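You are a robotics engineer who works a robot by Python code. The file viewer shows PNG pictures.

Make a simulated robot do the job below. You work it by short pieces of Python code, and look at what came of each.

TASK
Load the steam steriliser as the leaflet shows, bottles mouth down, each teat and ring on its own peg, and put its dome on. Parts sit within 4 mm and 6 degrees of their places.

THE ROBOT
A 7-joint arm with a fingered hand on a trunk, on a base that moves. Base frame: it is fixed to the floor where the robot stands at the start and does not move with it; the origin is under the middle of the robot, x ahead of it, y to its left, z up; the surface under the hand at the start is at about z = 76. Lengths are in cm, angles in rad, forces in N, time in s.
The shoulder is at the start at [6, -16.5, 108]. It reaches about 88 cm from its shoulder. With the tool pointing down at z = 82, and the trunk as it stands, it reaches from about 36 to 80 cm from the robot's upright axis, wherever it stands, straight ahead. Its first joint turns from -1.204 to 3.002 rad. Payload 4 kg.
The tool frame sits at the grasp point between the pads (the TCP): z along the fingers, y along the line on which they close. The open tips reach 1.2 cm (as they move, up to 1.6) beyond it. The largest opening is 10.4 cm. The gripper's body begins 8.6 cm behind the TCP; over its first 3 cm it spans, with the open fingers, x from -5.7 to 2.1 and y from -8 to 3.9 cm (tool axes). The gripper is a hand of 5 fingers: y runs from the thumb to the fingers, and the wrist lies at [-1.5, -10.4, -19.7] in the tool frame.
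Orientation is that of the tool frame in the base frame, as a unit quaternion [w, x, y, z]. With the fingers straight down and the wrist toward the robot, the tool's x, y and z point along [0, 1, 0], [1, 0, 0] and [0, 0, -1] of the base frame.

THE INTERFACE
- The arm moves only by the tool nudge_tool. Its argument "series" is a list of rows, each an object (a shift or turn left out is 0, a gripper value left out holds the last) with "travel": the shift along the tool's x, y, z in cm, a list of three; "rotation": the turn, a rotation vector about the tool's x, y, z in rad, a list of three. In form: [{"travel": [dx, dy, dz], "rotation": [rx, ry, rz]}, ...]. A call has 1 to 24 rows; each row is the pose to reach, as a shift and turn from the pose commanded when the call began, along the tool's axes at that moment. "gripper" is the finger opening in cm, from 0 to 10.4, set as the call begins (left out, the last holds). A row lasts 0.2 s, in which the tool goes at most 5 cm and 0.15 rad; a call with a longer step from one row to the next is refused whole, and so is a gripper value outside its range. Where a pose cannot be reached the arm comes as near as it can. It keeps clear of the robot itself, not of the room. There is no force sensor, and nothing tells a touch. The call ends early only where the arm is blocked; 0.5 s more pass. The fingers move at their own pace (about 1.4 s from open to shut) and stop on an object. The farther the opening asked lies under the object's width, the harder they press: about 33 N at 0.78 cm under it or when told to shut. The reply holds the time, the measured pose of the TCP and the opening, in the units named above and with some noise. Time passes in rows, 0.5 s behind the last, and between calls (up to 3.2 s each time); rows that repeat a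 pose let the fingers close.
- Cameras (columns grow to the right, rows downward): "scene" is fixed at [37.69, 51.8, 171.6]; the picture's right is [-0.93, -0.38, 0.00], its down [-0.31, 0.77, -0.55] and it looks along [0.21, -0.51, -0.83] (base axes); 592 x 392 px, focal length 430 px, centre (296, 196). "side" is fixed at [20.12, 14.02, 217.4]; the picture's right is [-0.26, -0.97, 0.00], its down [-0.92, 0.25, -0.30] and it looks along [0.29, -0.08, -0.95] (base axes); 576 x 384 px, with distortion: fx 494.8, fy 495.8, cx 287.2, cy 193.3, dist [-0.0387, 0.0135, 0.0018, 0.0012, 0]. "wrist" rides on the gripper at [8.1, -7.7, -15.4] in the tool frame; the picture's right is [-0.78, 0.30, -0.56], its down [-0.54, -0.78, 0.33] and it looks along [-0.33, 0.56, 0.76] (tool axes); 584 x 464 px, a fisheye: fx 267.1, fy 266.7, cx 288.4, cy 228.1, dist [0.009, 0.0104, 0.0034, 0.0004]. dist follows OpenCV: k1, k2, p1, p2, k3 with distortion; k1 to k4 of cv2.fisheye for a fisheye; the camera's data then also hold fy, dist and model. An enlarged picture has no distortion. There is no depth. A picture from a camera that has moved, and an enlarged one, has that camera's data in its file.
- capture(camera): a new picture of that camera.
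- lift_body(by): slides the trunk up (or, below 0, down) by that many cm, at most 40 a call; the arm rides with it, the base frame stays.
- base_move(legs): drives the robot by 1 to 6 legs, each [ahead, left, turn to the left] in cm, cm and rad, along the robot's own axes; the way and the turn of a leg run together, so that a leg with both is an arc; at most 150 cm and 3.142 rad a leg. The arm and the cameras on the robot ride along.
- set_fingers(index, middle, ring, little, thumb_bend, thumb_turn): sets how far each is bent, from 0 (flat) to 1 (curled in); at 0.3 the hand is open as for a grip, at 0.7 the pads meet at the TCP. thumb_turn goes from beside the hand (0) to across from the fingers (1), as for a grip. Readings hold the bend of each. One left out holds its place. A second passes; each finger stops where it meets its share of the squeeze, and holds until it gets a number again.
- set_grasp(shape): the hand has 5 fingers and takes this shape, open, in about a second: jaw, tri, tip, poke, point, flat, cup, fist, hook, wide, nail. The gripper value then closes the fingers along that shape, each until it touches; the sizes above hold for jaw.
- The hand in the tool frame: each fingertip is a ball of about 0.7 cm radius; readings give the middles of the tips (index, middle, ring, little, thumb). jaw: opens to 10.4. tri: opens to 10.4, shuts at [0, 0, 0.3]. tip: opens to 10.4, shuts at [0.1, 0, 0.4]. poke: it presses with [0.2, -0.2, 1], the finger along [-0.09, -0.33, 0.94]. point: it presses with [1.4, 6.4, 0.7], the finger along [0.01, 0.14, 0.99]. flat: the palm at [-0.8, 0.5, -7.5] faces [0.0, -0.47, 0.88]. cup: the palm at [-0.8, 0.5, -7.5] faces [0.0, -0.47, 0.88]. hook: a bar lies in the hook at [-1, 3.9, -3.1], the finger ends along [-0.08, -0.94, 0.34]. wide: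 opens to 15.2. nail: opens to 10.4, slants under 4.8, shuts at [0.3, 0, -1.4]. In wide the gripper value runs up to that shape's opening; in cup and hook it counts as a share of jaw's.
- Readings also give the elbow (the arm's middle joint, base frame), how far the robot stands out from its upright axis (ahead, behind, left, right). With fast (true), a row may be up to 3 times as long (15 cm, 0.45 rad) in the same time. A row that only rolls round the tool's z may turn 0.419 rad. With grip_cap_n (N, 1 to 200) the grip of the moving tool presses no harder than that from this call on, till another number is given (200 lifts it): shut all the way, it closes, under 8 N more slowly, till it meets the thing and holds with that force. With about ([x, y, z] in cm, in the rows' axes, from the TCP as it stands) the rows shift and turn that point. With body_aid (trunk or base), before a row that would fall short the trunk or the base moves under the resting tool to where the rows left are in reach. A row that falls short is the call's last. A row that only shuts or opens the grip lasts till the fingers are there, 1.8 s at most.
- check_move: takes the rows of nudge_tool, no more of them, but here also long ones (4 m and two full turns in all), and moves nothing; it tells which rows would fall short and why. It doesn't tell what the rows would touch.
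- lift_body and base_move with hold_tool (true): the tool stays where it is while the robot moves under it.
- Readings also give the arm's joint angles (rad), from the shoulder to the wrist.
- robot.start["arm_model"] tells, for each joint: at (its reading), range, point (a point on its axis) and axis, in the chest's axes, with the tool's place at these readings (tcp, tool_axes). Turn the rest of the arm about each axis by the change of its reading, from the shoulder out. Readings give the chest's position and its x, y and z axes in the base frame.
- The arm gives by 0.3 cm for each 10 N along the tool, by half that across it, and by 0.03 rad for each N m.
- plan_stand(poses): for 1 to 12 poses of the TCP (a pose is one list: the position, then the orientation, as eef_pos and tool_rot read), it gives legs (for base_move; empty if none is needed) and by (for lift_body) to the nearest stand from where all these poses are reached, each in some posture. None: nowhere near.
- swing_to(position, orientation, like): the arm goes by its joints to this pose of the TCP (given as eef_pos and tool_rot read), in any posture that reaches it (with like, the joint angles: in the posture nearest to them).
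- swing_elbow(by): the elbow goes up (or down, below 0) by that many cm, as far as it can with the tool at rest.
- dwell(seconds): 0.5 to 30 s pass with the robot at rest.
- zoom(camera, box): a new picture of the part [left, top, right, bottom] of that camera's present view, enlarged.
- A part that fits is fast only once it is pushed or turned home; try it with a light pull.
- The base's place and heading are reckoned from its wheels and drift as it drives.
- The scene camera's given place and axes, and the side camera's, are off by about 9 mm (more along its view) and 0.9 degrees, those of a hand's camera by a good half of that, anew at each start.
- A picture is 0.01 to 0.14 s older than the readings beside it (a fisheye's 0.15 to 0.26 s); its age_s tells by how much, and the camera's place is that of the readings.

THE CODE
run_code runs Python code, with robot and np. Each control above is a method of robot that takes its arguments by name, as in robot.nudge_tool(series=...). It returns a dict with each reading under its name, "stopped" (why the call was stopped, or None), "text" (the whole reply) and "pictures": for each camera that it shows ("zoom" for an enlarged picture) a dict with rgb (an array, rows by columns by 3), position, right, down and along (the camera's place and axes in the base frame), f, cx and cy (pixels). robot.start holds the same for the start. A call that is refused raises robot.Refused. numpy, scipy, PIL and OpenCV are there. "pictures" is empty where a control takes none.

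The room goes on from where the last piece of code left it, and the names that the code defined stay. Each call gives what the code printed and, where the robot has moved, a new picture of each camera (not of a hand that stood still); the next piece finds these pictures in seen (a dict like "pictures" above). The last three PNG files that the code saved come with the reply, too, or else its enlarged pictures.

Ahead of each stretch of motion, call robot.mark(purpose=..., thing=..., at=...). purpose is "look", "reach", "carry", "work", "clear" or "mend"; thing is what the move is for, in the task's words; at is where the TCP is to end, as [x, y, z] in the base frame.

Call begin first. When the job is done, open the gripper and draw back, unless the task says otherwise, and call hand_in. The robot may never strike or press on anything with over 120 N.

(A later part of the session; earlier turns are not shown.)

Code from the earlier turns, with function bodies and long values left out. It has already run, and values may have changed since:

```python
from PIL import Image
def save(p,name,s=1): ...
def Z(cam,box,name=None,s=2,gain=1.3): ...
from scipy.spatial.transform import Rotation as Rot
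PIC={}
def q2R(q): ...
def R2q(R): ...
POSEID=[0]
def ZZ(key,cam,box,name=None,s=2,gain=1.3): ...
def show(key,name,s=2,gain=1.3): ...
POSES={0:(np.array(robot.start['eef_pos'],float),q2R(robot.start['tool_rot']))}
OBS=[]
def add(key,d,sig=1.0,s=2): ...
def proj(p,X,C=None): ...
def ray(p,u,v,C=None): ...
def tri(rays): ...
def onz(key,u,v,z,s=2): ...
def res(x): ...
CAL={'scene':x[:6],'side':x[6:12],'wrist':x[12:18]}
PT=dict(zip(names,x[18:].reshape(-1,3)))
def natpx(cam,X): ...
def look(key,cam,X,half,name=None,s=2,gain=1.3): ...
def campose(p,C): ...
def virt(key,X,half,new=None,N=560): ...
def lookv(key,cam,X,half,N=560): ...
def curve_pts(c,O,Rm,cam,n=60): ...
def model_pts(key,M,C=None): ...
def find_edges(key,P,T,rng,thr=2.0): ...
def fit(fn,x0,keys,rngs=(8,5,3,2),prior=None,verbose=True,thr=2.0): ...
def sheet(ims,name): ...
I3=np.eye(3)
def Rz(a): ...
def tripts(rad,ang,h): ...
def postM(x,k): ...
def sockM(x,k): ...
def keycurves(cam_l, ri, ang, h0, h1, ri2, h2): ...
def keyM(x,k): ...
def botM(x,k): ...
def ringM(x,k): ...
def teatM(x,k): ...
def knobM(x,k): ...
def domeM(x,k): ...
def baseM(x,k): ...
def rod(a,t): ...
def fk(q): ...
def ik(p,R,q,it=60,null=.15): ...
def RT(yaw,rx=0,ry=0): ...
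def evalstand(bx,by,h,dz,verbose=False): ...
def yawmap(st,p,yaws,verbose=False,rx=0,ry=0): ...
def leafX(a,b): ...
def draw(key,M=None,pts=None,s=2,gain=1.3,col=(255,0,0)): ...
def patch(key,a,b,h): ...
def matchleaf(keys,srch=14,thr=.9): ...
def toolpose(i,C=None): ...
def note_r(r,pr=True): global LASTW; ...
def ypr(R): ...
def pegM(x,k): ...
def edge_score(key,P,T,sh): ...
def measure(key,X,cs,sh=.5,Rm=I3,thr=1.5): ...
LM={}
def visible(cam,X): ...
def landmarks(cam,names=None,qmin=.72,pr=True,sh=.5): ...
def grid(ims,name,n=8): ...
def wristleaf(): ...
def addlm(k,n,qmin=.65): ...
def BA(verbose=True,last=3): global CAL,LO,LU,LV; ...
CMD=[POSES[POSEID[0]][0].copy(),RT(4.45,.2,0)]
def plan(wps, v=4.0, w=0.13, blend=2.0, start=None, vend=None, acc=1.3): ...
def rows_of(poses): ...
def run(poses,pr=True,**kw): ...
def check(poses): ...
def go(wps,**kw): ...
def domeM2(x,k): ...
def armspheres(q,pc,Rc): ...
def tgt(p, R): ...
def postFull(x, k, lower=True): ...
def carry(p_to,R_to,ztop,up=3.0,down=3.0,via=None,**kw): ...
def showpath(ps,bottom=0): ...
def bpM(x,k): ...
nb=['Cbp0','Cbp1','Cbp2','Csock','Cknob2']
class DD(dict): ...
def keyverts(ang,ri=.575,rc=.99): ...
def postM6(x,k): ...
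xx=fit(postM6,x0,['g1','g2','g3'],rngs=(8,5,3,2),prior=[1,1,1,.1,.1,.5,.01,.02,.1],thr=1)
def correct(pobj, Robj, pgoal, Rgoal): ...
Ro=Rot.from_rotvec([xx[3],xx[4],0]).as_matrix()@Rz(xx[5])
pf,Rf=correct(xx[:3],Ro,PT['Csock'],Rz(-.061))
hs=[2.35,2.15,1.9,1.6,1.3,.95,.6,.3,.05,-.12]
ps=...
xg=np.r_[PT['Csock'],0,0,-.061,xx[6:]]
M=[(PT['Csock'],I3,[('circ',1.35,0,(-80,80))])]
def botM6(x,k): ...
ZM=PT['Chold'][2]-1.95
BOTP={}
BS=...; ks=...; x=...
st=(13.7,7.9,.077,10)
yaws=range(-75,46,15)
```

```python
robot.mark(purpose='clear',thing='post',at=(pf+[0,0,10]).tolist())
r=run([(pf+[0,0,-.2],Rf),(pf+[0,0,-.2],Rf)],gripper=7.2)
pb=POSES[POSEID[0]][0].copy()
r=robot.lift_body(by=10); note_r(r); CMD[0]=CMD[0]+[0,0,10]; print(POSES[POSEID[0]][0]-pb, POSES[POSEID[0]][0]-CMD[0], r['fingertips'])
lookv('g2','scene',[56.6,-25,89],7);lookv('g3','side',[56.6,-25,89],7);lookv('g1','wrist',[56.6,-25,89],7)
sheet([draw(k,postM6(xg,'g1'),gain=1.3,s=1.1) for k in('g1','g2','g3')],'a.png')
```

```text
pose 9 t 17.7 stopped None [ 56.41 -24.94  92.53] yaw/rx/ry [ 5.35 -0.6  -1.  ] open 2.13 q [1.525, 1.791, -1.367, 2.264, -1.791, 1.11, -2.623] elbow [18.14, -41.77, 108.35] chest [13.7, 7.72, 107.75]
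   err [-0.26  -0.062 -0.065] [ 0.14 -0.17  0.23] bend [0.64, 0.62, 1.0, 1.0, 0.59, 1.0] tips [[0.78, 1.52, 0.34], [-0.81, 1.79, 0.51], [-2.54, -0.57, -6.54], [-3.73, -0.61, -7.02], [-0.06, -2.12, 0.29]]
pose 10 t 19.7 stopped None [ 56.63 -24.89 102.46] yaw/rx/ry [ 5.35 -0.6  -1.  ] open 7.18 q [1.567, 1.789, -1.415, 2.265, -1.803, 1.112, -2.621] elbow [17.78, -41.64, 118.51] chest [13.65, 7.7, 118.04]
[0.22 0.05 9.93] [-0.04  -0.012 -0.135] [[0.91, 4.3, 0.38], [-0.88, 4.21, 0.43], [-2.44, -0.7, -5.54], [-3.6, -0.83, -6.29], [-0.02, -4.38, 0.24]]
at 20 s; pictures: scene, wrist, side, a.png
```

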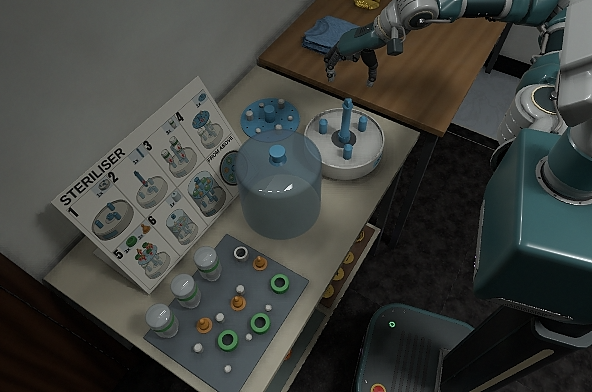

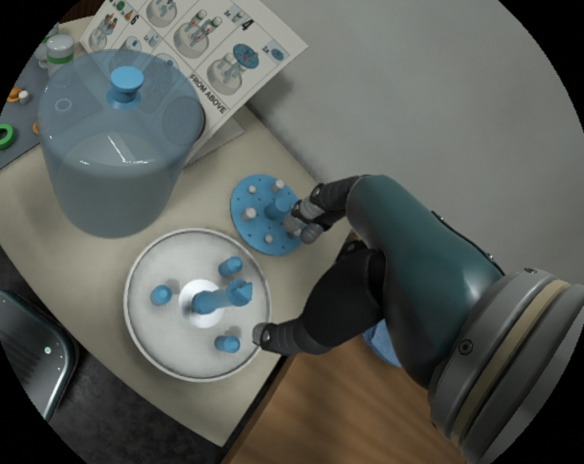

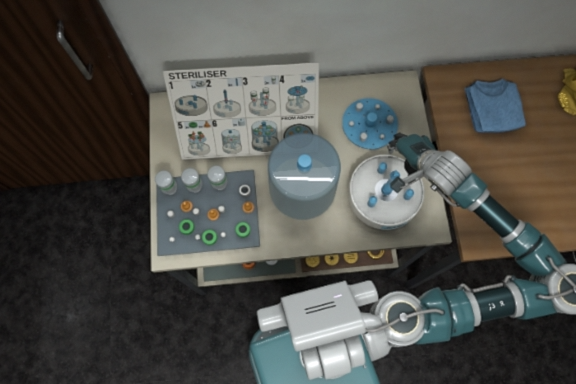

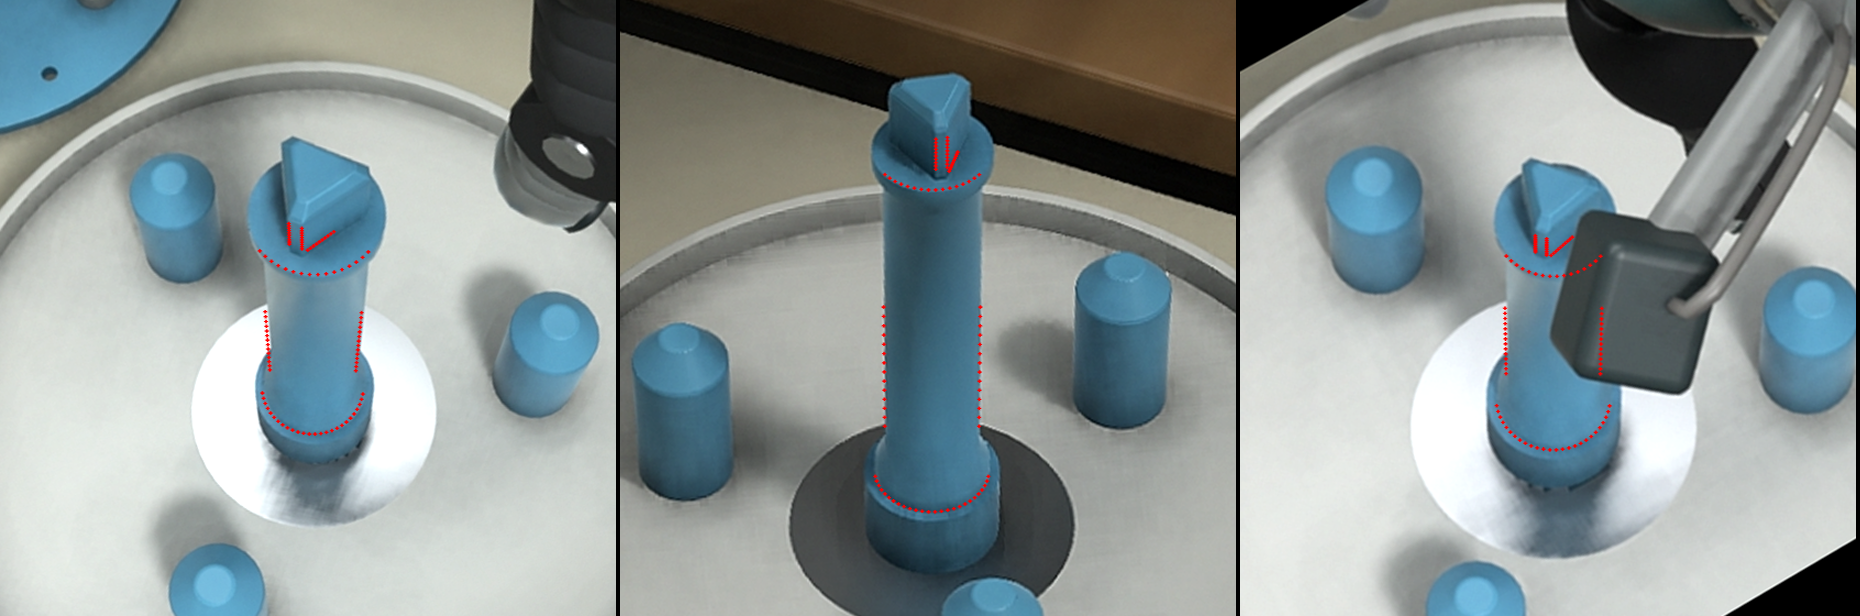

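```python
LM['Cpost2']=(PT['Csock']+[0,0,10.55],[('circ',1.35,0,(-120,120))],2.4); PT['Cpost2']=LM['Cpost2'][0].copy()
landmarks('wrist',nb+['Cpost2'],qmin=.6); landmarks('scene',['Cpost2','Cknob2','Csock'],qmin=.65); wristleaf()
lookv('w10_tray','wrist',[80.4,-28.7,77.5],10);lookv('sc10_tray','scene',[80.4,-28.7,77.5],9);lookv('si10_tray','side',[80.4,-28.7,77.5],9)
BA(last=1)
Rb=RT(22,0,-12); TIPZ=np.array([0,.05,.35])
def grasp_pose(c,R,off=TIPZ): return np.array(c,float)-R@off
pg=grasp_pose(np.r_[BOTP[3][:2],85.2],Rb); print(pg)
ph=pg+[0,0,4.2]
ps=plan([(np.r_[64,0,103.5],RT(12,0,-6)),(np.r_[pg[0]-1,pg[1]-3,101],Rb),(np.r_[pg[:2],96],Rb),(ph,Rb)],blend=2.2,v=4.4); showpath(ps,1.2); check(ps+[(pg,Rb)])
robot.mark(purpose='reach',thing='bottle',at=pg.tolist())
r=run(ps)
```

```text
wrist Cbp0 0.85(0.03,0.04) Cbp1 0.81(0.01,0.02) Cbp2 0.83(0.02,0.00) Csock 0.79(0.05,0.02) Cknob2 0.90(0.04,0.06) Cpost2 0.95(0.05,0.04)
scene Cpost2 0.97(0.01,0.04) Cknob2 0.85(-0.02,0.02) Csock 0.75(0.00,0.00)
leaf 40
it 11 cost 259.6121820270868 n 1104
scene [0.304 0.221 1.93 ] [  3.6 -16.1   4.2] sd [0.178 0.148 0.205] [1.5 1.8 2. ]
side [ 0.317 -0.236 -0.742] [10.1 -5.3 -0.7] sd [0.181 0.254 0.261] [2.  1.3 2. ]
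wrist [ 0.18   0.087 -0.092] [-5.5 -6.4  1.2] sd [0.05  0.068 0.107] [2. 2. 2.]
('pose', 10) [-0.011  0.013  0.08 ] [ 0.1 -1.4  1.1] sd [0.064 0.064 0.04 ] [1.1 1.2 1.4]
  bad [('w0_L3', 'L52', [-2.2, -4.2]), ('w0_tip0', 'F0_0', [1.7, 4.6])]
[72.289 21.553 85.542]
[ 57.  -23.8 102.6] 5.43 dome dist 23.0 bottom 101.4
[ 57.7 -21.5 102.7] 6.05 dome dist 20.7 bottom 101.5
[ 58.7 -18.1 102.8] 7.0 dome dist 17.1 bottom 101.6
[ 59.9 -14.  103. ] 8.12 dome dist 12.9 bottom 101.8
[ 61.1  -9.9 103.1] 9.25 dome dist 8.7 bottom 101.9
[ 62.3  -5.9 103.3] 10.38 dome dist 4.7 bottom 102.1
[ 63.5  -1.8 103.4] 11.57 dome dist 1.9 bottom 102.2
[ 64.9   2.2 103.2] 13.24 dome dist 4.6 bottom 102.0
[ 66.4   6.2 102.7] 15.32 dome dist 8.5 bottom 101.5
[ 68.   10.1 102.1] 17.44 dome dist 12.7 bottom 100.9
[ 69.5  14.  101.6] 19.56 dome dist 16.9 bottom 100.4
[ 71.   17.9 100.6] 21.44 dome dist 21.0 bottom 99.4
[71.9 20.4 97.6] 21.98 dome dist 23.7 bottom 96.4
[72.2 21.4 94.5] 22.0 dome dist 24.7 bottom 93.3
[72.3 21.5 92.1] 22.0 dome dist 24.8 bottom 90.9
[72.3 21.6 90.5] 22.0 dome dist 24.9 bottom 89.3
[72.3 21.6 89.7] 22.0 dome dist 24.9 bottom 88.5
check: 18 rows; every row is in reach
fingertips at the last pose, as now bent (base frame): [[75.9, 23.9, 85.0], [76.5, 22.3, 85.4], [72.0, 20.1, 91.5], [72.3, 19.2, 92.4], [68.1, 19.9, 85.3]]
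pose 11 t 23.5 stopped None [72.32 21.7  89.77] yaw/rx/ry [ 21.72  -0.06 -11.75] open 7.18 q [1.435, 0.225, -1.649, 1.55, -2.377, 1.314, -2.047] elbow [54.17, -11.11, 113.29] chest [13.91, 8.05, 118.06]
   err [0.031 0.147 0.028] [ 0.25  0.04 -0.27] bend [0.42, 0.42, 0.95, 0.96, 0.43, 0.99] tips [[0.91, 4.3, 0.38], [-0.88, 4.21, 0.43], [-2.44, -0.7, -5.54], [-3.6, -0.83, -6.29], [-0.02, -4.38, 0.24]]
at 24 s; pictures: scene, wrist, side, 289_zoom.png, 290_zoom.png, 291_zoom.png
```

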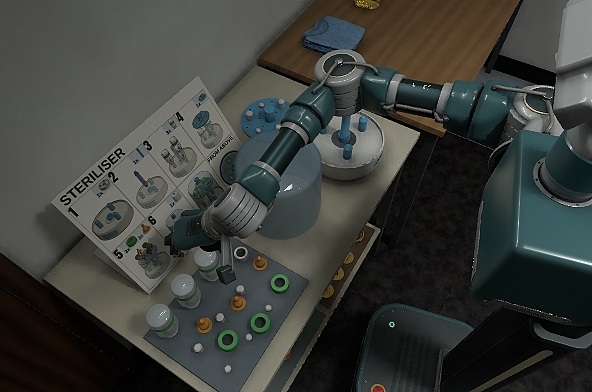

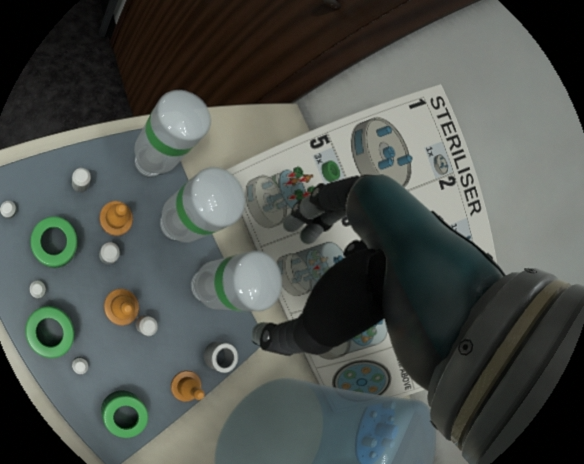

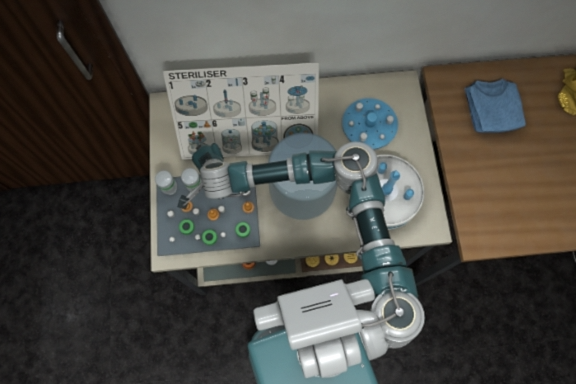

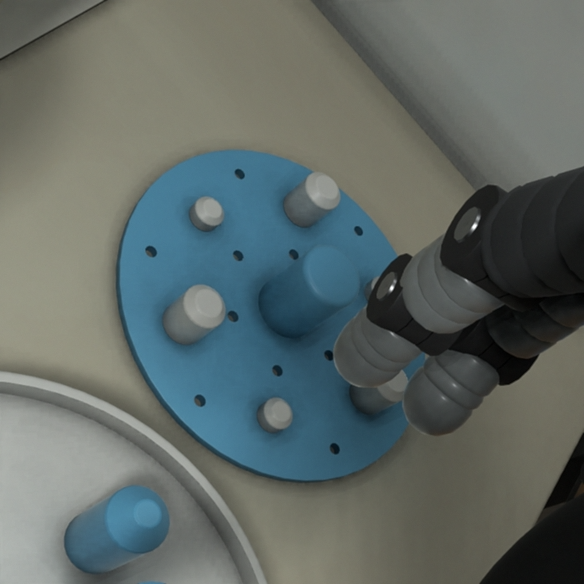

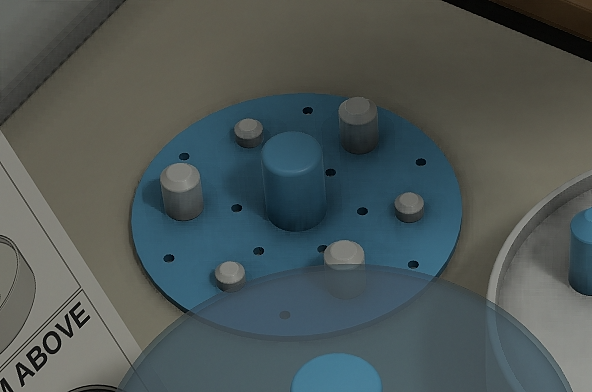

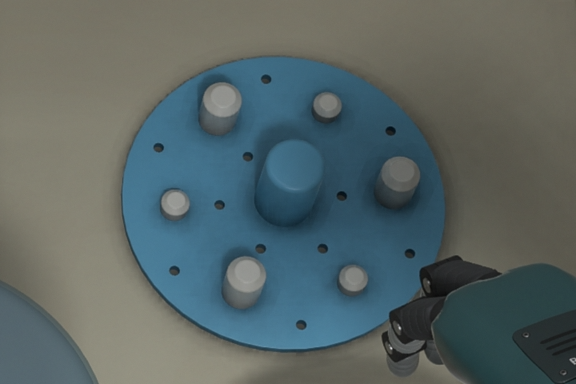

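```python
matlm=['Ctp1','Ctp2','Ctp3','Csp1','Csp2','Csp3','Cring1','Cring2','Cring3','Cteat1','Cteat2','Cteat3']
def reg(names,leaf=True,qmin=.72):
    landmarks('wrist',names,qmin=qmin,pr=False)
    if leaf: wristleaf()
    BA(verbose=False); k=('pose',POSEID[0]); print('reg',sum(PIC[o[0]]['pose']==POSEID[0] and o[1] in LM for o in OBS),CAL.get(k,np.zeros(6))[:3],np.round(CAL.get(k,np.zeros(6))[3:]*1000,1))
def fitbot(c,cams=('wrist','scene','side'),prior=[1,1,.01,.001,.001],x0=None,rngs=(8,5,3,2),name='a.png'):
    ks=[]
    for cm in cams: k='g'+cm; lookv(k,cm,np.array(c)+[0,0,5],6.5,N=400); ks.append(k)
    x=fit(botM6,np.r_[c,0,0] if x0 is None else x0,ks,rngs=rngs,thr=1,prior=prior)
    sheet([draw(k,botM6(x,k),s=1.3) for k in ks],name); return x
reg(matlm)
x=fitbot(BOTP[3],('wrist','scene')); print(x,BOTP[3])
assert np.linalg.norm(x[:2]-BOTP[3][:2])<.3
def descend(pg,R=None,v=2.5):
    pa,Ra=toolpose(POSEID[0]); return go([(pg-(pa-CMD[0]),CMD[1] if R is None else R)],v=v)
pg=grasp_pose(np.r_[x[:2],85.2],Rb)
r=descend(pg); r=run([tuple(CMD)],gripper=0,grip_cap_n=14)
x=fitbot(BOTP[3],('wrist',),name='b.png'); print(x)
```

```text
leaf 15
reg 11 [-0.006  0.112  0.096] [2.  0.9 0.1]
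   gwrist n 108 / 116 med|r| 0.25
   gscene n 104 / 116 med|r| 0.17
[72.357 21.458 76.641  0.     0.   ] [72.362 21.505 76.645]
pose 12 t 24.7 stopped None [72.23 21.33 85.5 ] yaw/rx/ry [ 21.72  -0.16 -11.69] open 7.18 q [1.37, 0.222, -1.696, 1.515, -2.445, 1.253, -2.014] elbow [54.14, -10.85, 110.98] chest [13.9, 8.05, 118.06]
   err [-0.028  0.082  0.082] [ 0.35 -0.03 -0.26] bend [0.42, 0.42, 0.95, 0.96, 0.43, 0.99] tips [[0.91, 4.3, 0.38], [-0.88, 4.21, 0.43], [-2.44, -0.7, -5.54], [-3.6, -0.83, -6.29], [-0.02, -4.38, 0.24]]
pose 13 t 26.5 stopped None [72.22 21.32 85.52] yaw/rx/ry [ 21.72  -0.06 -11.75] open 4.27 q [1.372, 0.222, -1.696, 1.517, -2.445, 1.253, -2.014] elbow [54.14, -10.85, 110.98] chest [13.9, 8.05, 118.05]
   err [-0.038  0.072  0.102] [ 0.25  0.04 -0.27] bend [0.55, 0.56, 0.96, 0.97, 0.53, 1.0] tips [[0.84, 2.67, 0.42], [-0.91, 2.6, 0.4], [-2.52, -0.7, -5.74], [-3.6, -0.78, -6.29], [0.02, -3.08, 0.3]]
   gwrist n 93 / 116 med|r| 0.39
[72.164 21.335 76.643  0.    -0.001]
at 26 s; pictures: scene, wrist, side, a.png, b.png
```

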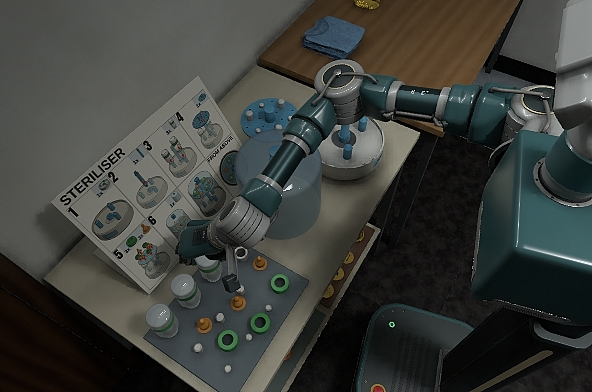

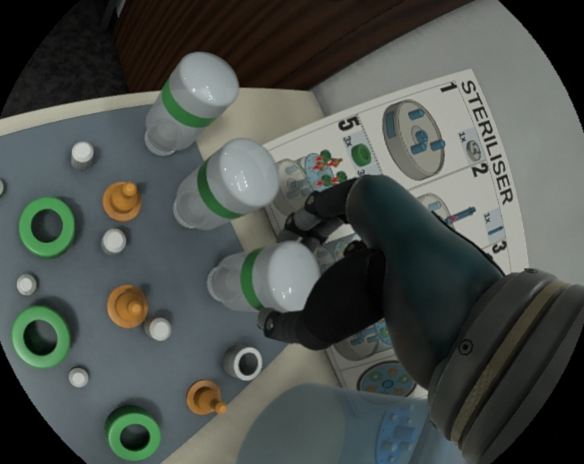

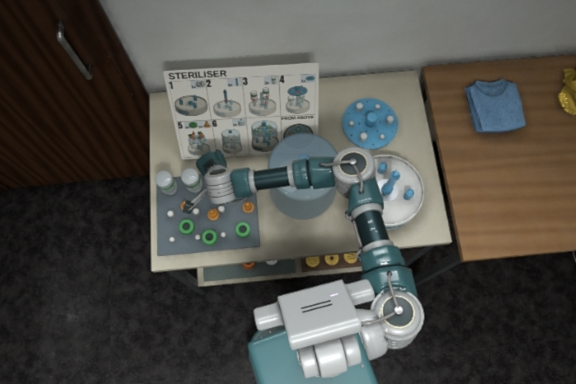

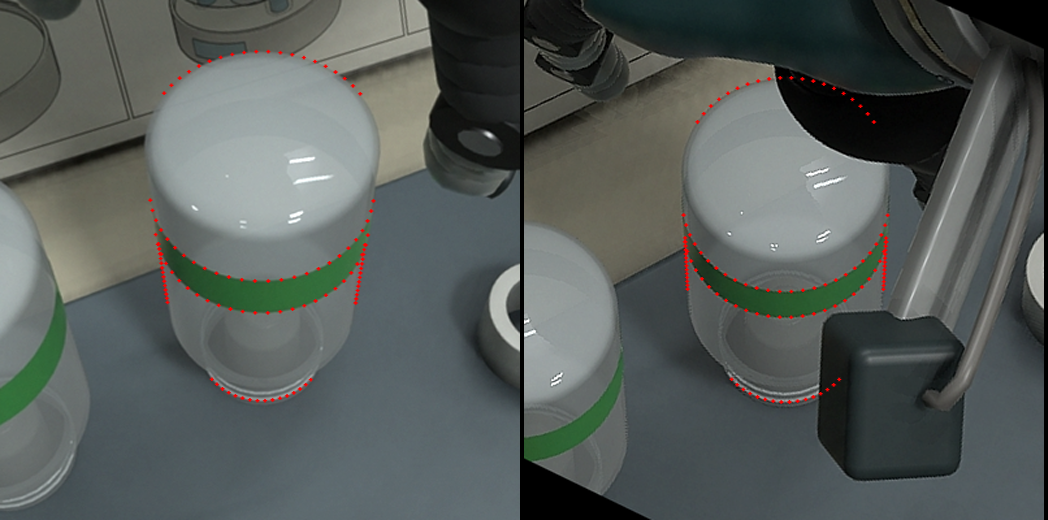

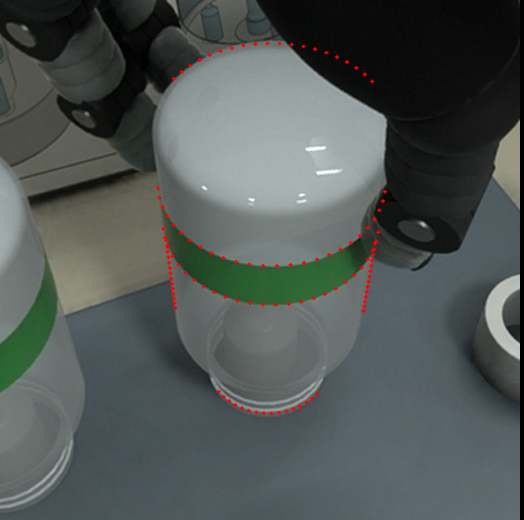

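```python
ZF=PT['Csock'][2]-1.89
def inhand(pobj,Robj=I3):
    pa,Ra=toolpose(POSEID[0]); return Ra.T@(pobj-pa),Ra.T@Robj
ob,_=inhand(x[:3]); print(ob)
Rp=RT(26,0,-12); ph=np.r_[PT['Cbp1'][:2],87.0]-Rp@ob; p0=CMD[0]
ps=plan([(p0+[0,0,8],CMD[1]),(np.r_[67.5,16,106.5],CMD[1]),(np.r_[58.8,-4,107],RT(23,0,-12)),(np.r_[ph[:2]+[.3,1],105.5],RT(25,0,-12)),(np.r_[ph[:2],100],Rp),(ph,Rp)],blend=2.0,v=4.2); showpath(ps,8.9)
t=check(ps+[(ph-[0,0,5.5],Rp)])
```

```text
[ 1.842 -0.056  8.683]
[72.3 21.2 86.6] 22.0 dome dist 24.6 bottom 77.7
[72.3 21.2 88.9] 22.0 dome dist 24.6 bottom 80.0
[72.1 21.1 92.5] 22.0 dome dist 24.4 bottom 83.6
[71.2 20.1 96.3] 22.0 dome dist 23.1 bottom 87.4
[69.9 18.6 99.9] 22.0 dome dist 21.4 bottom 91.0
[ 68.6  17.2 103.5] 22.0 dome dist 19.7 bottom 94.6
[ 67.   14.8 106.2] 22.07 dome dist 17.1 bottom 97.3
[ 65.4  11.1 106.6] 22.25 dome dist 13.4 bottom 97.7
[ 63.7   7.3 106.7] 22.43 dome dist 9.8 bottom 97.8
[ 62.1   3.6 106.8] 22.62 dome dist 6.7 bottom 97.9
[ 60.5  -0.2 106.9] 22.81 dome dist 5.3 bottom 98.0
[ 58.9  -3.9 106.9] 23.06 dome dist 6.6 bottom 98.0
[ 57.6  -7.8 106.6] 23.52 dome dist 9.4 bottom 97.7
[ 56.3 -11.6 106.2] 24.05 dome dist 12.9 bottom 97.3
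[ 55.1 -15.5 105.8] 24.58 dome dist 16.7 bottom 96.9
[ 54.1 -18.6 103.9] 25.27 dome dist 19.8 bottom 95.0
[ 53.9 -19.4 100.6] 25.79 dome dist 20.6 bottom 91.7
[ 53.8 -19.6  98.2] 25.96 dome dist 20.7 bottom 89.3
[ 53.8 -19.6  96.6] 25.99 dome dist 20.8 bottom 87.7
[ 53.8 -19.6  95.9] 26.0 dome dist 20.8 bottom 87.0
check: 21 rows; every row is in reach
fingertips at the last pose, as now bent (base frame): [[55.7, -17.7, 89.8], [56.4, -19.3, 90.2], [53.6, -21.0, 96.5], [53.9, -21.9, 97.3], [50.9, -21.0, 90.1]]
at 26 s; pictures: scene, wrist, side
```

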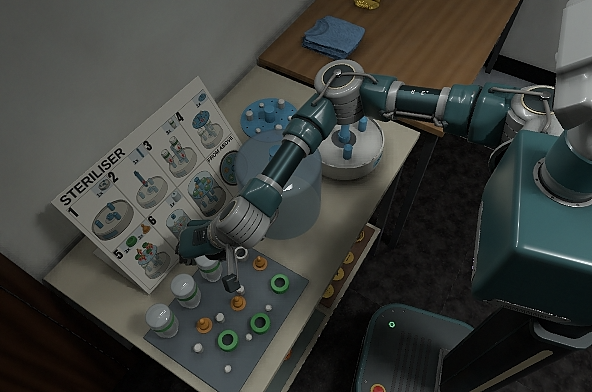

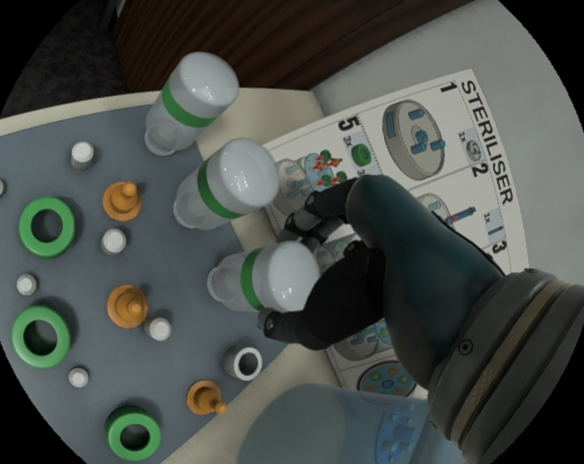

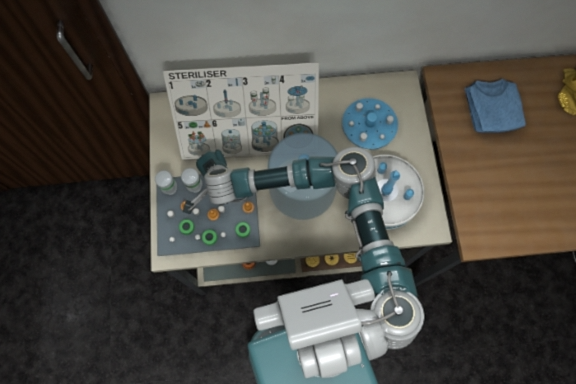

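```python
robot.mark(purpose='carry',thing='bottle',at=(ph-[0,0,5.45]).tolist())
r=run(ps)
reg(['Cbp0','Cbp2','Cknob2','Csock','Cpost2'],qmin=.62)
pa,Ra=toolpose(POSEID[0]); c=pa+Ra@ob
x=fitbot(c,prior=[1,1,.3,.1,.1]); print(x[:3]-np.r_[PT['Cbp1'][:2],ZF],np.degrees(x[3:]),x[:3]-c)
```

```text
pose 14 t 31.0 stopped None [ 53.7  -19.5   95.76] yaw/rx/ry [ 25.88  -0.21 -11.79] open 4.01 q [1.403, 1.778, -1.518, 2.452, -2.072, 0.925, -2.742] elbow [18.51, -41.87, 118.82] chest [13.61, 7.79, 117.87]
   err [-0.092  0.088 -0.117] [ 0.28 -0.09 -0.1 ] bend [0.55, 0.56, 1.0, 1.0, 0.55, 1.0] tips [[0.9, 2.7, 0.39], [-0.89, 2.5, 0.42], [-2.52, -0.54, -6.47], [-3.64, -0.62, -7.11], [0.05, -3.07, 0.29]]
leaf 27
reg 2 [-0.071  0.049 -0.03 ] [-0.3 -0.5 -0.7]
   gwrist n 83 / 116 med|r| 0.51
   gscene n 108 / 116 med|r| 0.67
   gside n 87 / 116 med|r| 0.41
[-0.213  0.097  5.541] [ 0.426 -0.38 ] [-0.053 -0.068  0.211]
at 31 s; pictures: scene, wrist, side, a.png
```

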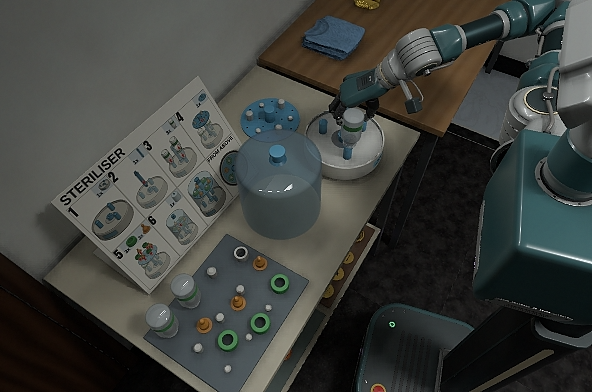

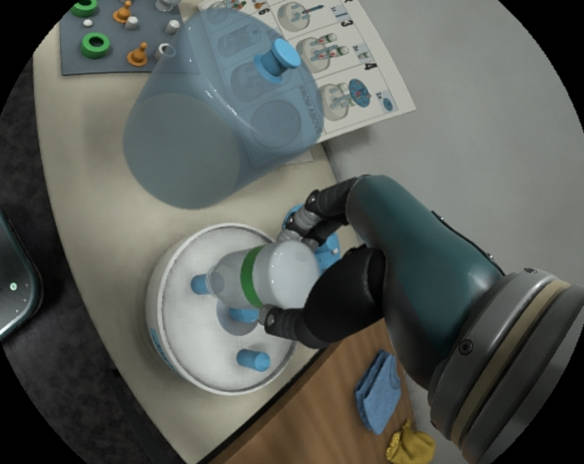

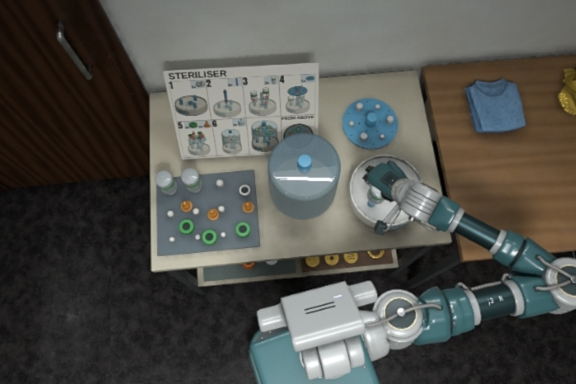

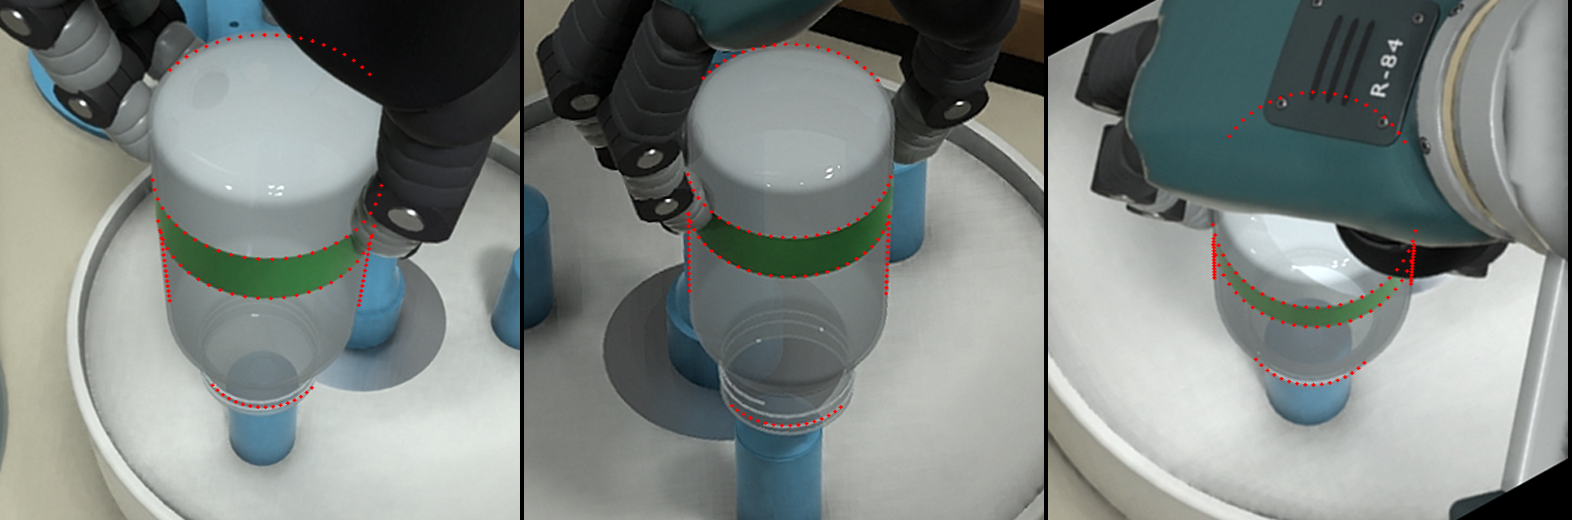

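```python
def lower(dxy,dz,R=None,v=2.0,first=.7):
    p0=CMD[0].copy(); R=CMD[1] if R is None else R
    return go([(p0+[dxy[0],dxy[1],-first],R),(p0+[dxy[0],dxy[1],-dz],R)],v=v,blend=.25,vend=(.45,.5),acc=.8)
r=lower([.17,-.05],5.42)
x=fitbot(np.r_[PT['Cbp1'][:2],ZF],('scene','side'),prior=[1,1,.3,.1,.1]); print(x[:3]-np.r_[PT['Cbp1'][:2],ZF],np.degrees(x[3:]))
```

```text
pose 15 t 32.7 stopped None [ 53.97 -19.79  90.39] yaw/rx/ry [ 25.78  -0.15 -11.69] open 4.0 q [1.302, 1.733, -1.644, 2.409, -2.311, 0.796, -2.618] elbow [19.78, -42.15, 118.92] chest [13.61, 7.79, 117.87]
   err [ 0.008 -0.152 -0.067] [ 0.35 -0.   -0.2 ] bend [0.55, 0.56, 1.0, 1.0, 0.55, 1.0] tips [[0.9, 2.7, 0.39], [-0.81, 2.48, 0.42], [-2.52, -0.54, -6.47], [-3.64, -0.62, -7.11], [0.05, -3.07, 0.29]]
   gscene n 97 / 116 med|r| 0.39
   gside n 75 / 116 med|r| 0.34
[ 0.109 -0.085  0.129] [-0.335 -1.103]
at 33 s; pictures: scene, wrist, side, a.png
```

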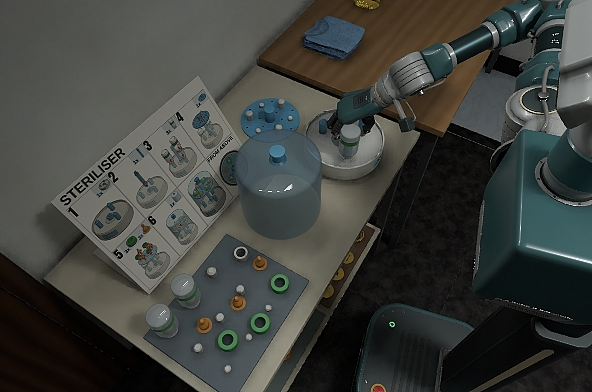

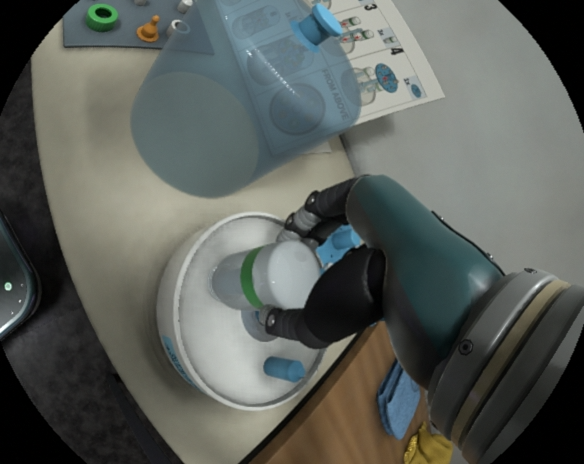

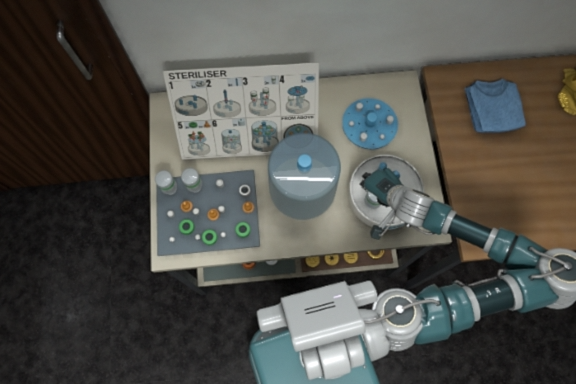

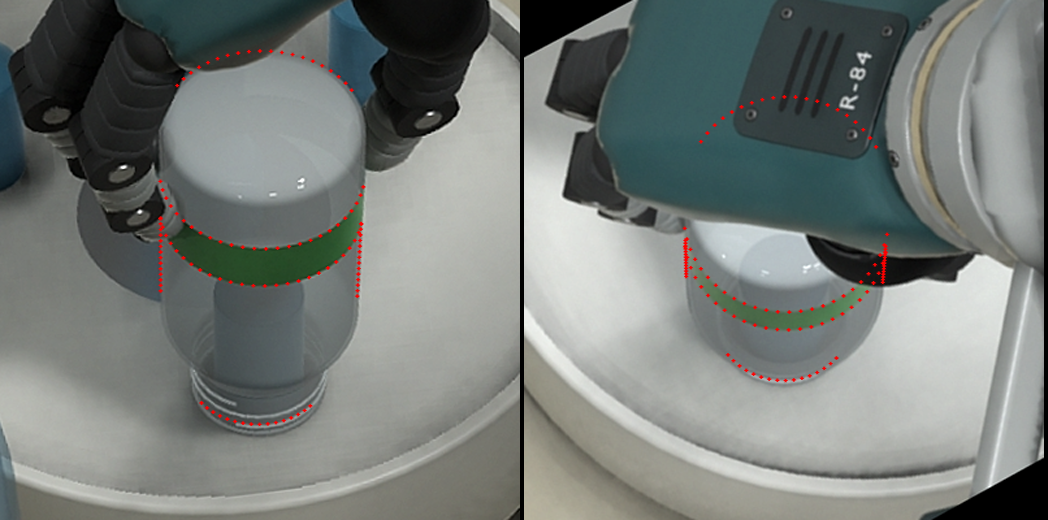

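```python
def release(op,thing,dz=0):
    robot.mark(purpose='clear',thing=thing,at=(CMD[0]+[0,0,dz]).tolist())
    r=run([(CMD[0]+[0,0,dz],CMD[1])],gripper=op,pr=False); print('released: opening',r['opening'],'t',r['time']); return r
r=release(7.0,'bottle')
x=fitbot(np.r_[PT['Cbp1'][:2],ZF],('scene','side'),prior=[1,1,.3,.1,.1]); print(x[:3]-np.r_[PT['Cbp1'][:2],ZF],np.degrees(x[3:]))
assert r['opening']>6.3
Rb=RT(-5); pg=grasp_pose(np.r_[BOTP[2][:2],85.2],Rb); ph=pg+[0,0,4.2]; p0=CMD[0]
ps=plan([(p0+[0,0,8],CMD[1]),(np.r_[56.5,-12,102],RT(20,0,-10)),(np.r_[65,10,102.5],RT(5,0,-3)),(np.r_[pg[0]-1.3,pg[1]-3,99],Rb),(np.r_[pg[:2],95],Rb),(ph,Rb)],blend=2.0,v=4.4); showpath(ps,1.2); t=check(ps+[(pg,Rb)])
assert 'every row' in t
robot.mark(purpose='reach',thing='bottle',at=pg.tolist())
r=run(ps)
x=fitbot(np.r_[PT['Cbp1'][:2],ZF],('scene',),prior=[1,1,.01,.01,.01],name='b.png'); print('B',x[:3]-np.r_[PT['Cbp1'][:2],ZF],np.degrees(x[3:]))
reg(matlm)
x=fitbot(BOTP[2],('wrist',)); print(x,BOTP[2])
```

```text
released: opening 7.09 t 34.5
   gscene n 104 / 116 med|r| 0.21
   gside n 79 / 116 med|r| 0.25
[ 0.082 -0.012 -0.017] [ 0.494 -0.094]
[ 54.  -19.6  91.6] 26.0 dome dist 20.7 bottom 90.4
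[ 54.  -19.6  94. ] 25.99 dome dist 20.7 bottom 92.8
[ 54.1 -19.1  97.6] 25.6 dome dist 20.2 bottom 96.4
[ 55.2 -15.9 100.2] 23.06 dome dist 16.9 bottom 99.0
[ 56.5 -12.1 101.7] 20.12 dome dist 13.1 bottom 100.5
[ 58.   -8.1 102.1] 17.3 dome dist 9.3 bottom 100.9
[ 59.6  -4.  102.2] 14.55 dome dist 6.0 bottom 101.0
[ 61.1   0.  102.3] 11.8 dome dist 4.8 bottom 101.1
[ 62.7   4.  102.4] 9.05 dome dist 6.9 bottom 101.2
[ 64.3   8.1 102.4] 6.32 dome dist 10.4 bottom 101.2
[ 65.9  12.  102. ] 3.73 dome dist 14.3 bottom 100.8
[ 67.7  15.9 101.2] 1.29 dome dist 18.4 bottom 100.0
[ 69.4  19.8 100.4] -1.13 dome dist 22.4 bottom 99.2
[71.2 23.6 99.4] -3.52 dome dist 26.6 bottom 98.2
[72.7 26.9 97.5] -4.89 dome dist 30.1 bottom 96.3
[73.4 28.5 94.6] -5.0 dome dist 31.9 bottom 93.4
[73.5 28.9 92.1] -5.0 dome dist 32.2 bottom 90.9
[73.5 28.9 90.5] -5.0 dome dist 32.3 bottom 89.3
[73.5 28.9 89.8] -5.0 dome dist 32.3 bottom 88.5
check: 20 rows; every row is in reach
fingertips at the last pose, as now bent (base frame): [[77.7, 29.4, 85.2], [77.5, 27.8, 85.2], [72.5, 26.5, 91.2], [72.3, 25.4, 91.8], [69.1, 29.3, 85.3]]
pose 17 t 38.7 stopped None [73.53 29.   89.79] yaw/rx/ry [-4.78  0.08  0.08] open 7.1 q [1.424, -0.028, -1.628, 1.244, -2.342, 1.417, -1.613] elbow [53.99, -2.19, 113.28] chest [13.96, 8.11, 118.07]
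   err [-0.007  0.091  0.04 ] [0.08 0.08 0.22] bend [0.43, 0.43, 0.95, 0.96, 0.43, 0.99] tips [[0.74, 4.13, 0.38], [-0.78, 4.09, 0.4], [-2.49, -0.72, -5.46], [-3.76, -0.79, -6.2], [0.0, -4.32, 0.31]]
   gscene n 64 / 116 med|r| 0.17
B [ 0.025 -0.125 -0.   ] [-0.286  0.298]
leaf 19
reg 11 [-0.034  0.015  0.042] [-1.3 -0.2 -0.1]
   gwrist n 105 / 116 med|r| 0.16
[73.592 28.874 76.64  -0.     0.   ] [73.586 28.905 76.643]
at 39 s; pictures: scene, wrist, side, b.png, a.png
```

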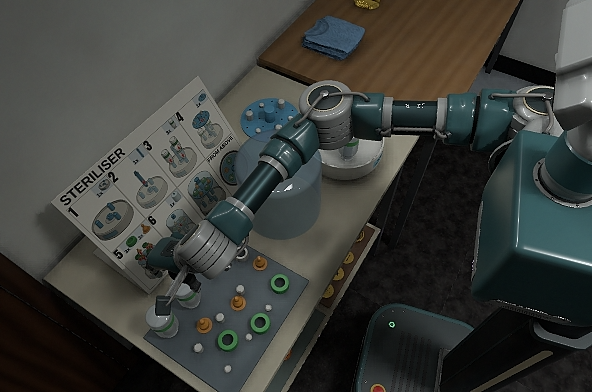

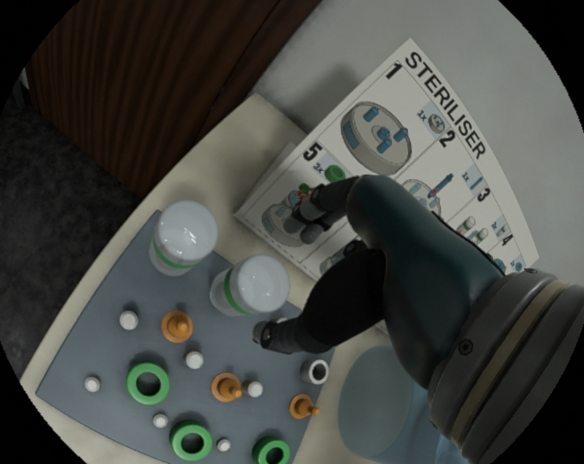

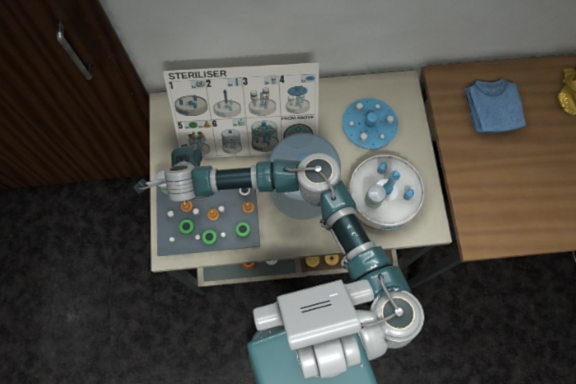

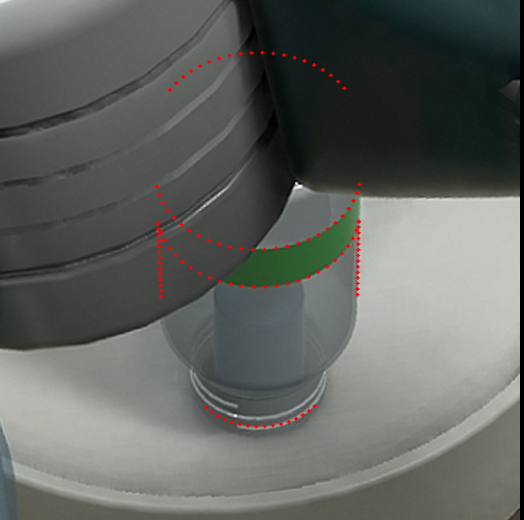

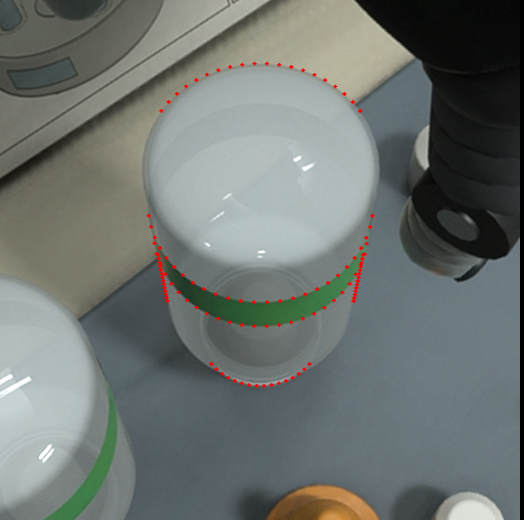

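```python
TIPZ=np.array([0,-.05,.35])
pg=grasp_pose(np.r_[x[:2],85.2],Rb)
r=descend(pg); r=run([tuple(CMD)],gripper=0,grip_cap_n=14)
x=fitbot(BOTP[2],('wrist',),name='b.png'); print(x); ob,_=inhand(x[:3]); print(ob)
assert 3.7<r['opening']<5.2 and np.linalg.norm(ob[:2])<.5
Rp=RT(-60); ph=np.r_[PT['Cbp0'][:2],87.0]-Rp@ob; p0=CMD[0]
ps=plan([(p0+[0,0,8],CMD[1]),(np.r_[73,19,106.5],RT(-12)),(np.r_[71,-4,107.3],RT(-35)),(np.r_[ph[:2]+[1.5,2.5],105],RT(-57)),(np.r_[ph[:2],100],Rp),(ph,Rp)],blend=2.0,v=4.3); showpath(ps,8.9)
t=check(ps+[(ph-[0,0,5.5],Rp)]); assert 'every row' in t
robot.mark(purpose='carry',thing='bottle',at=(ph-[0,0,5.45]).tolist())
r=run(ps)
reg(['Cbp2','Cknob2','Csock','Cpost2'],qmin=.62)
pa,Ra=toolpose(POSEID[0]); c=pa+Ra@ob
x=fitbot(c,prior=[1,1,.05,.1,.1]); print(x[:3]-np.r_[PT['Cbp0'][:2],ZF],np.degrees(x[3:]),x[:3]-c)
```

```text
pose 18 t 40.5 stopped None [73.51 28.86 85.5 ] yaw/rx/ry [-4.78  0.17  0.16] open 7.1 q [1.356, -0.035, -1.66, 1.208, -2.402, 1.363, -1.592] elbow [53.65, -2.03, 110.6] chest [13.9, 8.16, 117.95]
   err [-0.073  0.087  0.032] [0.17 0.15 0.22] bend [0.43, 0.43, 0.95, 0.96, 0.43, 0.99] tips [[0.74, 4.13, 0.38], [-0.78, 4.09, 0.4], [-2.49, -0.72, -5.46], [-3.76, -0.79, -6.2], [0.0, -4.32, 0.31]]
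pose 19 t 42.3 stopped None [73.54 28.89 85.46] yaw/rx/ry [-4.78  0.17  0.16] open 4.26 q [1.356, -0.035, -1.66, 1.206, -2.402, 1.361, -1.593] elbow [53.65, -2.03, 110.6] chest [13.9, 8.17, 117.96]
   err [-0.043  0.117 -0.008] [0.17 0.15 0.22] bend [0.55, 0.55, 0.96, 0.97, 0.52, 1.0] tips [[0.82, 2.67, 0.34], [-0.81, 2.72, 0.3], [-2.49, -0.73, -5.68], [-3.56, -0.82, -6.42], [-0.11, -2.98, 0.34]]
   gwrist n 89 / 116 med|r| 0.51
[73.288 28.911 76.644  0.    -0.   ]
[-0.024 -0.227  8.816]
[73.6 28.8 86.6] -5.0 dome dist 32.2 bottom 77.7
[73.6 28.8 88.9] -5.0 dome dist 32.2 bottom 80.0
[73.6 28.5 92.4] -5.17 dome dist 31.9 bottom 83.5
[73.5 26.8 96.1] -6.43 dome dist 30.2 bottom 87.2
[73.3 24.3 99.4] -8.18 dome dist 27.8 bottom 90.5
[ 73.2  21.9 102.7] -9.96 dome dist 25.4 bottom 93.8
[ 73.   19.1 105.7] -12.12 dome dist 22.7 bottom 96.8
[ 72.7  15.1 106.6] -15.89 dome dist 18.9 bottom 97.7
[ 72.3  11.  106.8] -19.99 dome dist 15.0 bottom 97.9
[ 71.9   6.9 106.9] -24.09 dome dist 11.4 bottom 98.0
[ 71.6   2.8 107.1] -28.19 dome dist 8.1 bottom 98.2
[ 71.2  -1.3 107.2] -32.3 dome dist 6.0 bottom 98.3
[ 70.5  -5.3 107.1] -36.56 dome dist 6.0 bottom 98.2
[ 69.2  -9.2 106.7] -40.98 dome dist 7.9 bottom 97.8
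[ 67.9 -13.1 106.2] -45.4 dome dist 11.1 bottom 97.3
[ 66.5 -17.  105.7] -49.83 dome dist 14.7 bottom 96.8
[ 65.2 -20.8 105.2] -54.24 dome dist 18.5 bottom 96.3
[ 63.9 -23.9 103.3] -57.84 dome dist 21.7 bottom 94.4
[ 63.2 -25.2 100.4] -59.42 dome dist 23.0 bottom 91.5
[ 62.9 -25.6  98.1] -59.9 dome dist 23.5 bottom 89.2
[ 62.9 -25.7  96.5] -59.98 dome dist 23.5 bottom 87.6
[ 62.9 -25.7  95.8] -60.0 dome dist 23.6 bottom 86.9
check: 23 rows; every row is in reach
fingertips at the last pose, as now bent (base frame): [[64.8, -27.7, 89.9], [63.4, -28.5, 90.0], [60.2, -26.4, 96.1], [59.2, -26.8, 96.7], [61.2, -23.1, 90.0]]
pose 20 t 47.7 stopped None [ 62.73 -25.56  95.66] yaw/rx/ry [-59.98   0.     0.  ] open 4.12 q [1.55, 1.332, -1.621, 2.096, -2.231, 1.714, -1.278] elbow [33.22, -39.55, 118.04] chest [13.8, 7.75, 118.07]
   err [-0.133  0.168 -0.156] [0.   0.   0.02] bend [0.55, 0.55, 1.0, 1.0, 0.54, 1.0] tips [[0.92, 2.62, 0.45], [-0.77, 2.61, 0.37], [-2.55, -0.54, -6.51], [-3.66, -0.64, -6.92], [-0.11, -2.98, 0.34]]
leaf 0
reg 1 [-0.019 -0.11   0.029] [-1.2  0.5  0.6]
   gwrist n 70 / 116 med|r| 0.59
   gscene n 97 / 116 med|r| 0.75
   gside n 53 / 116 med|r| 1.4
[0.031 0.14  5.416] [ 2.204 -0.287] [0.211 0.129 0.065]
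at 48 s; pictures: scene, wrist, side, b.png, a.png
```

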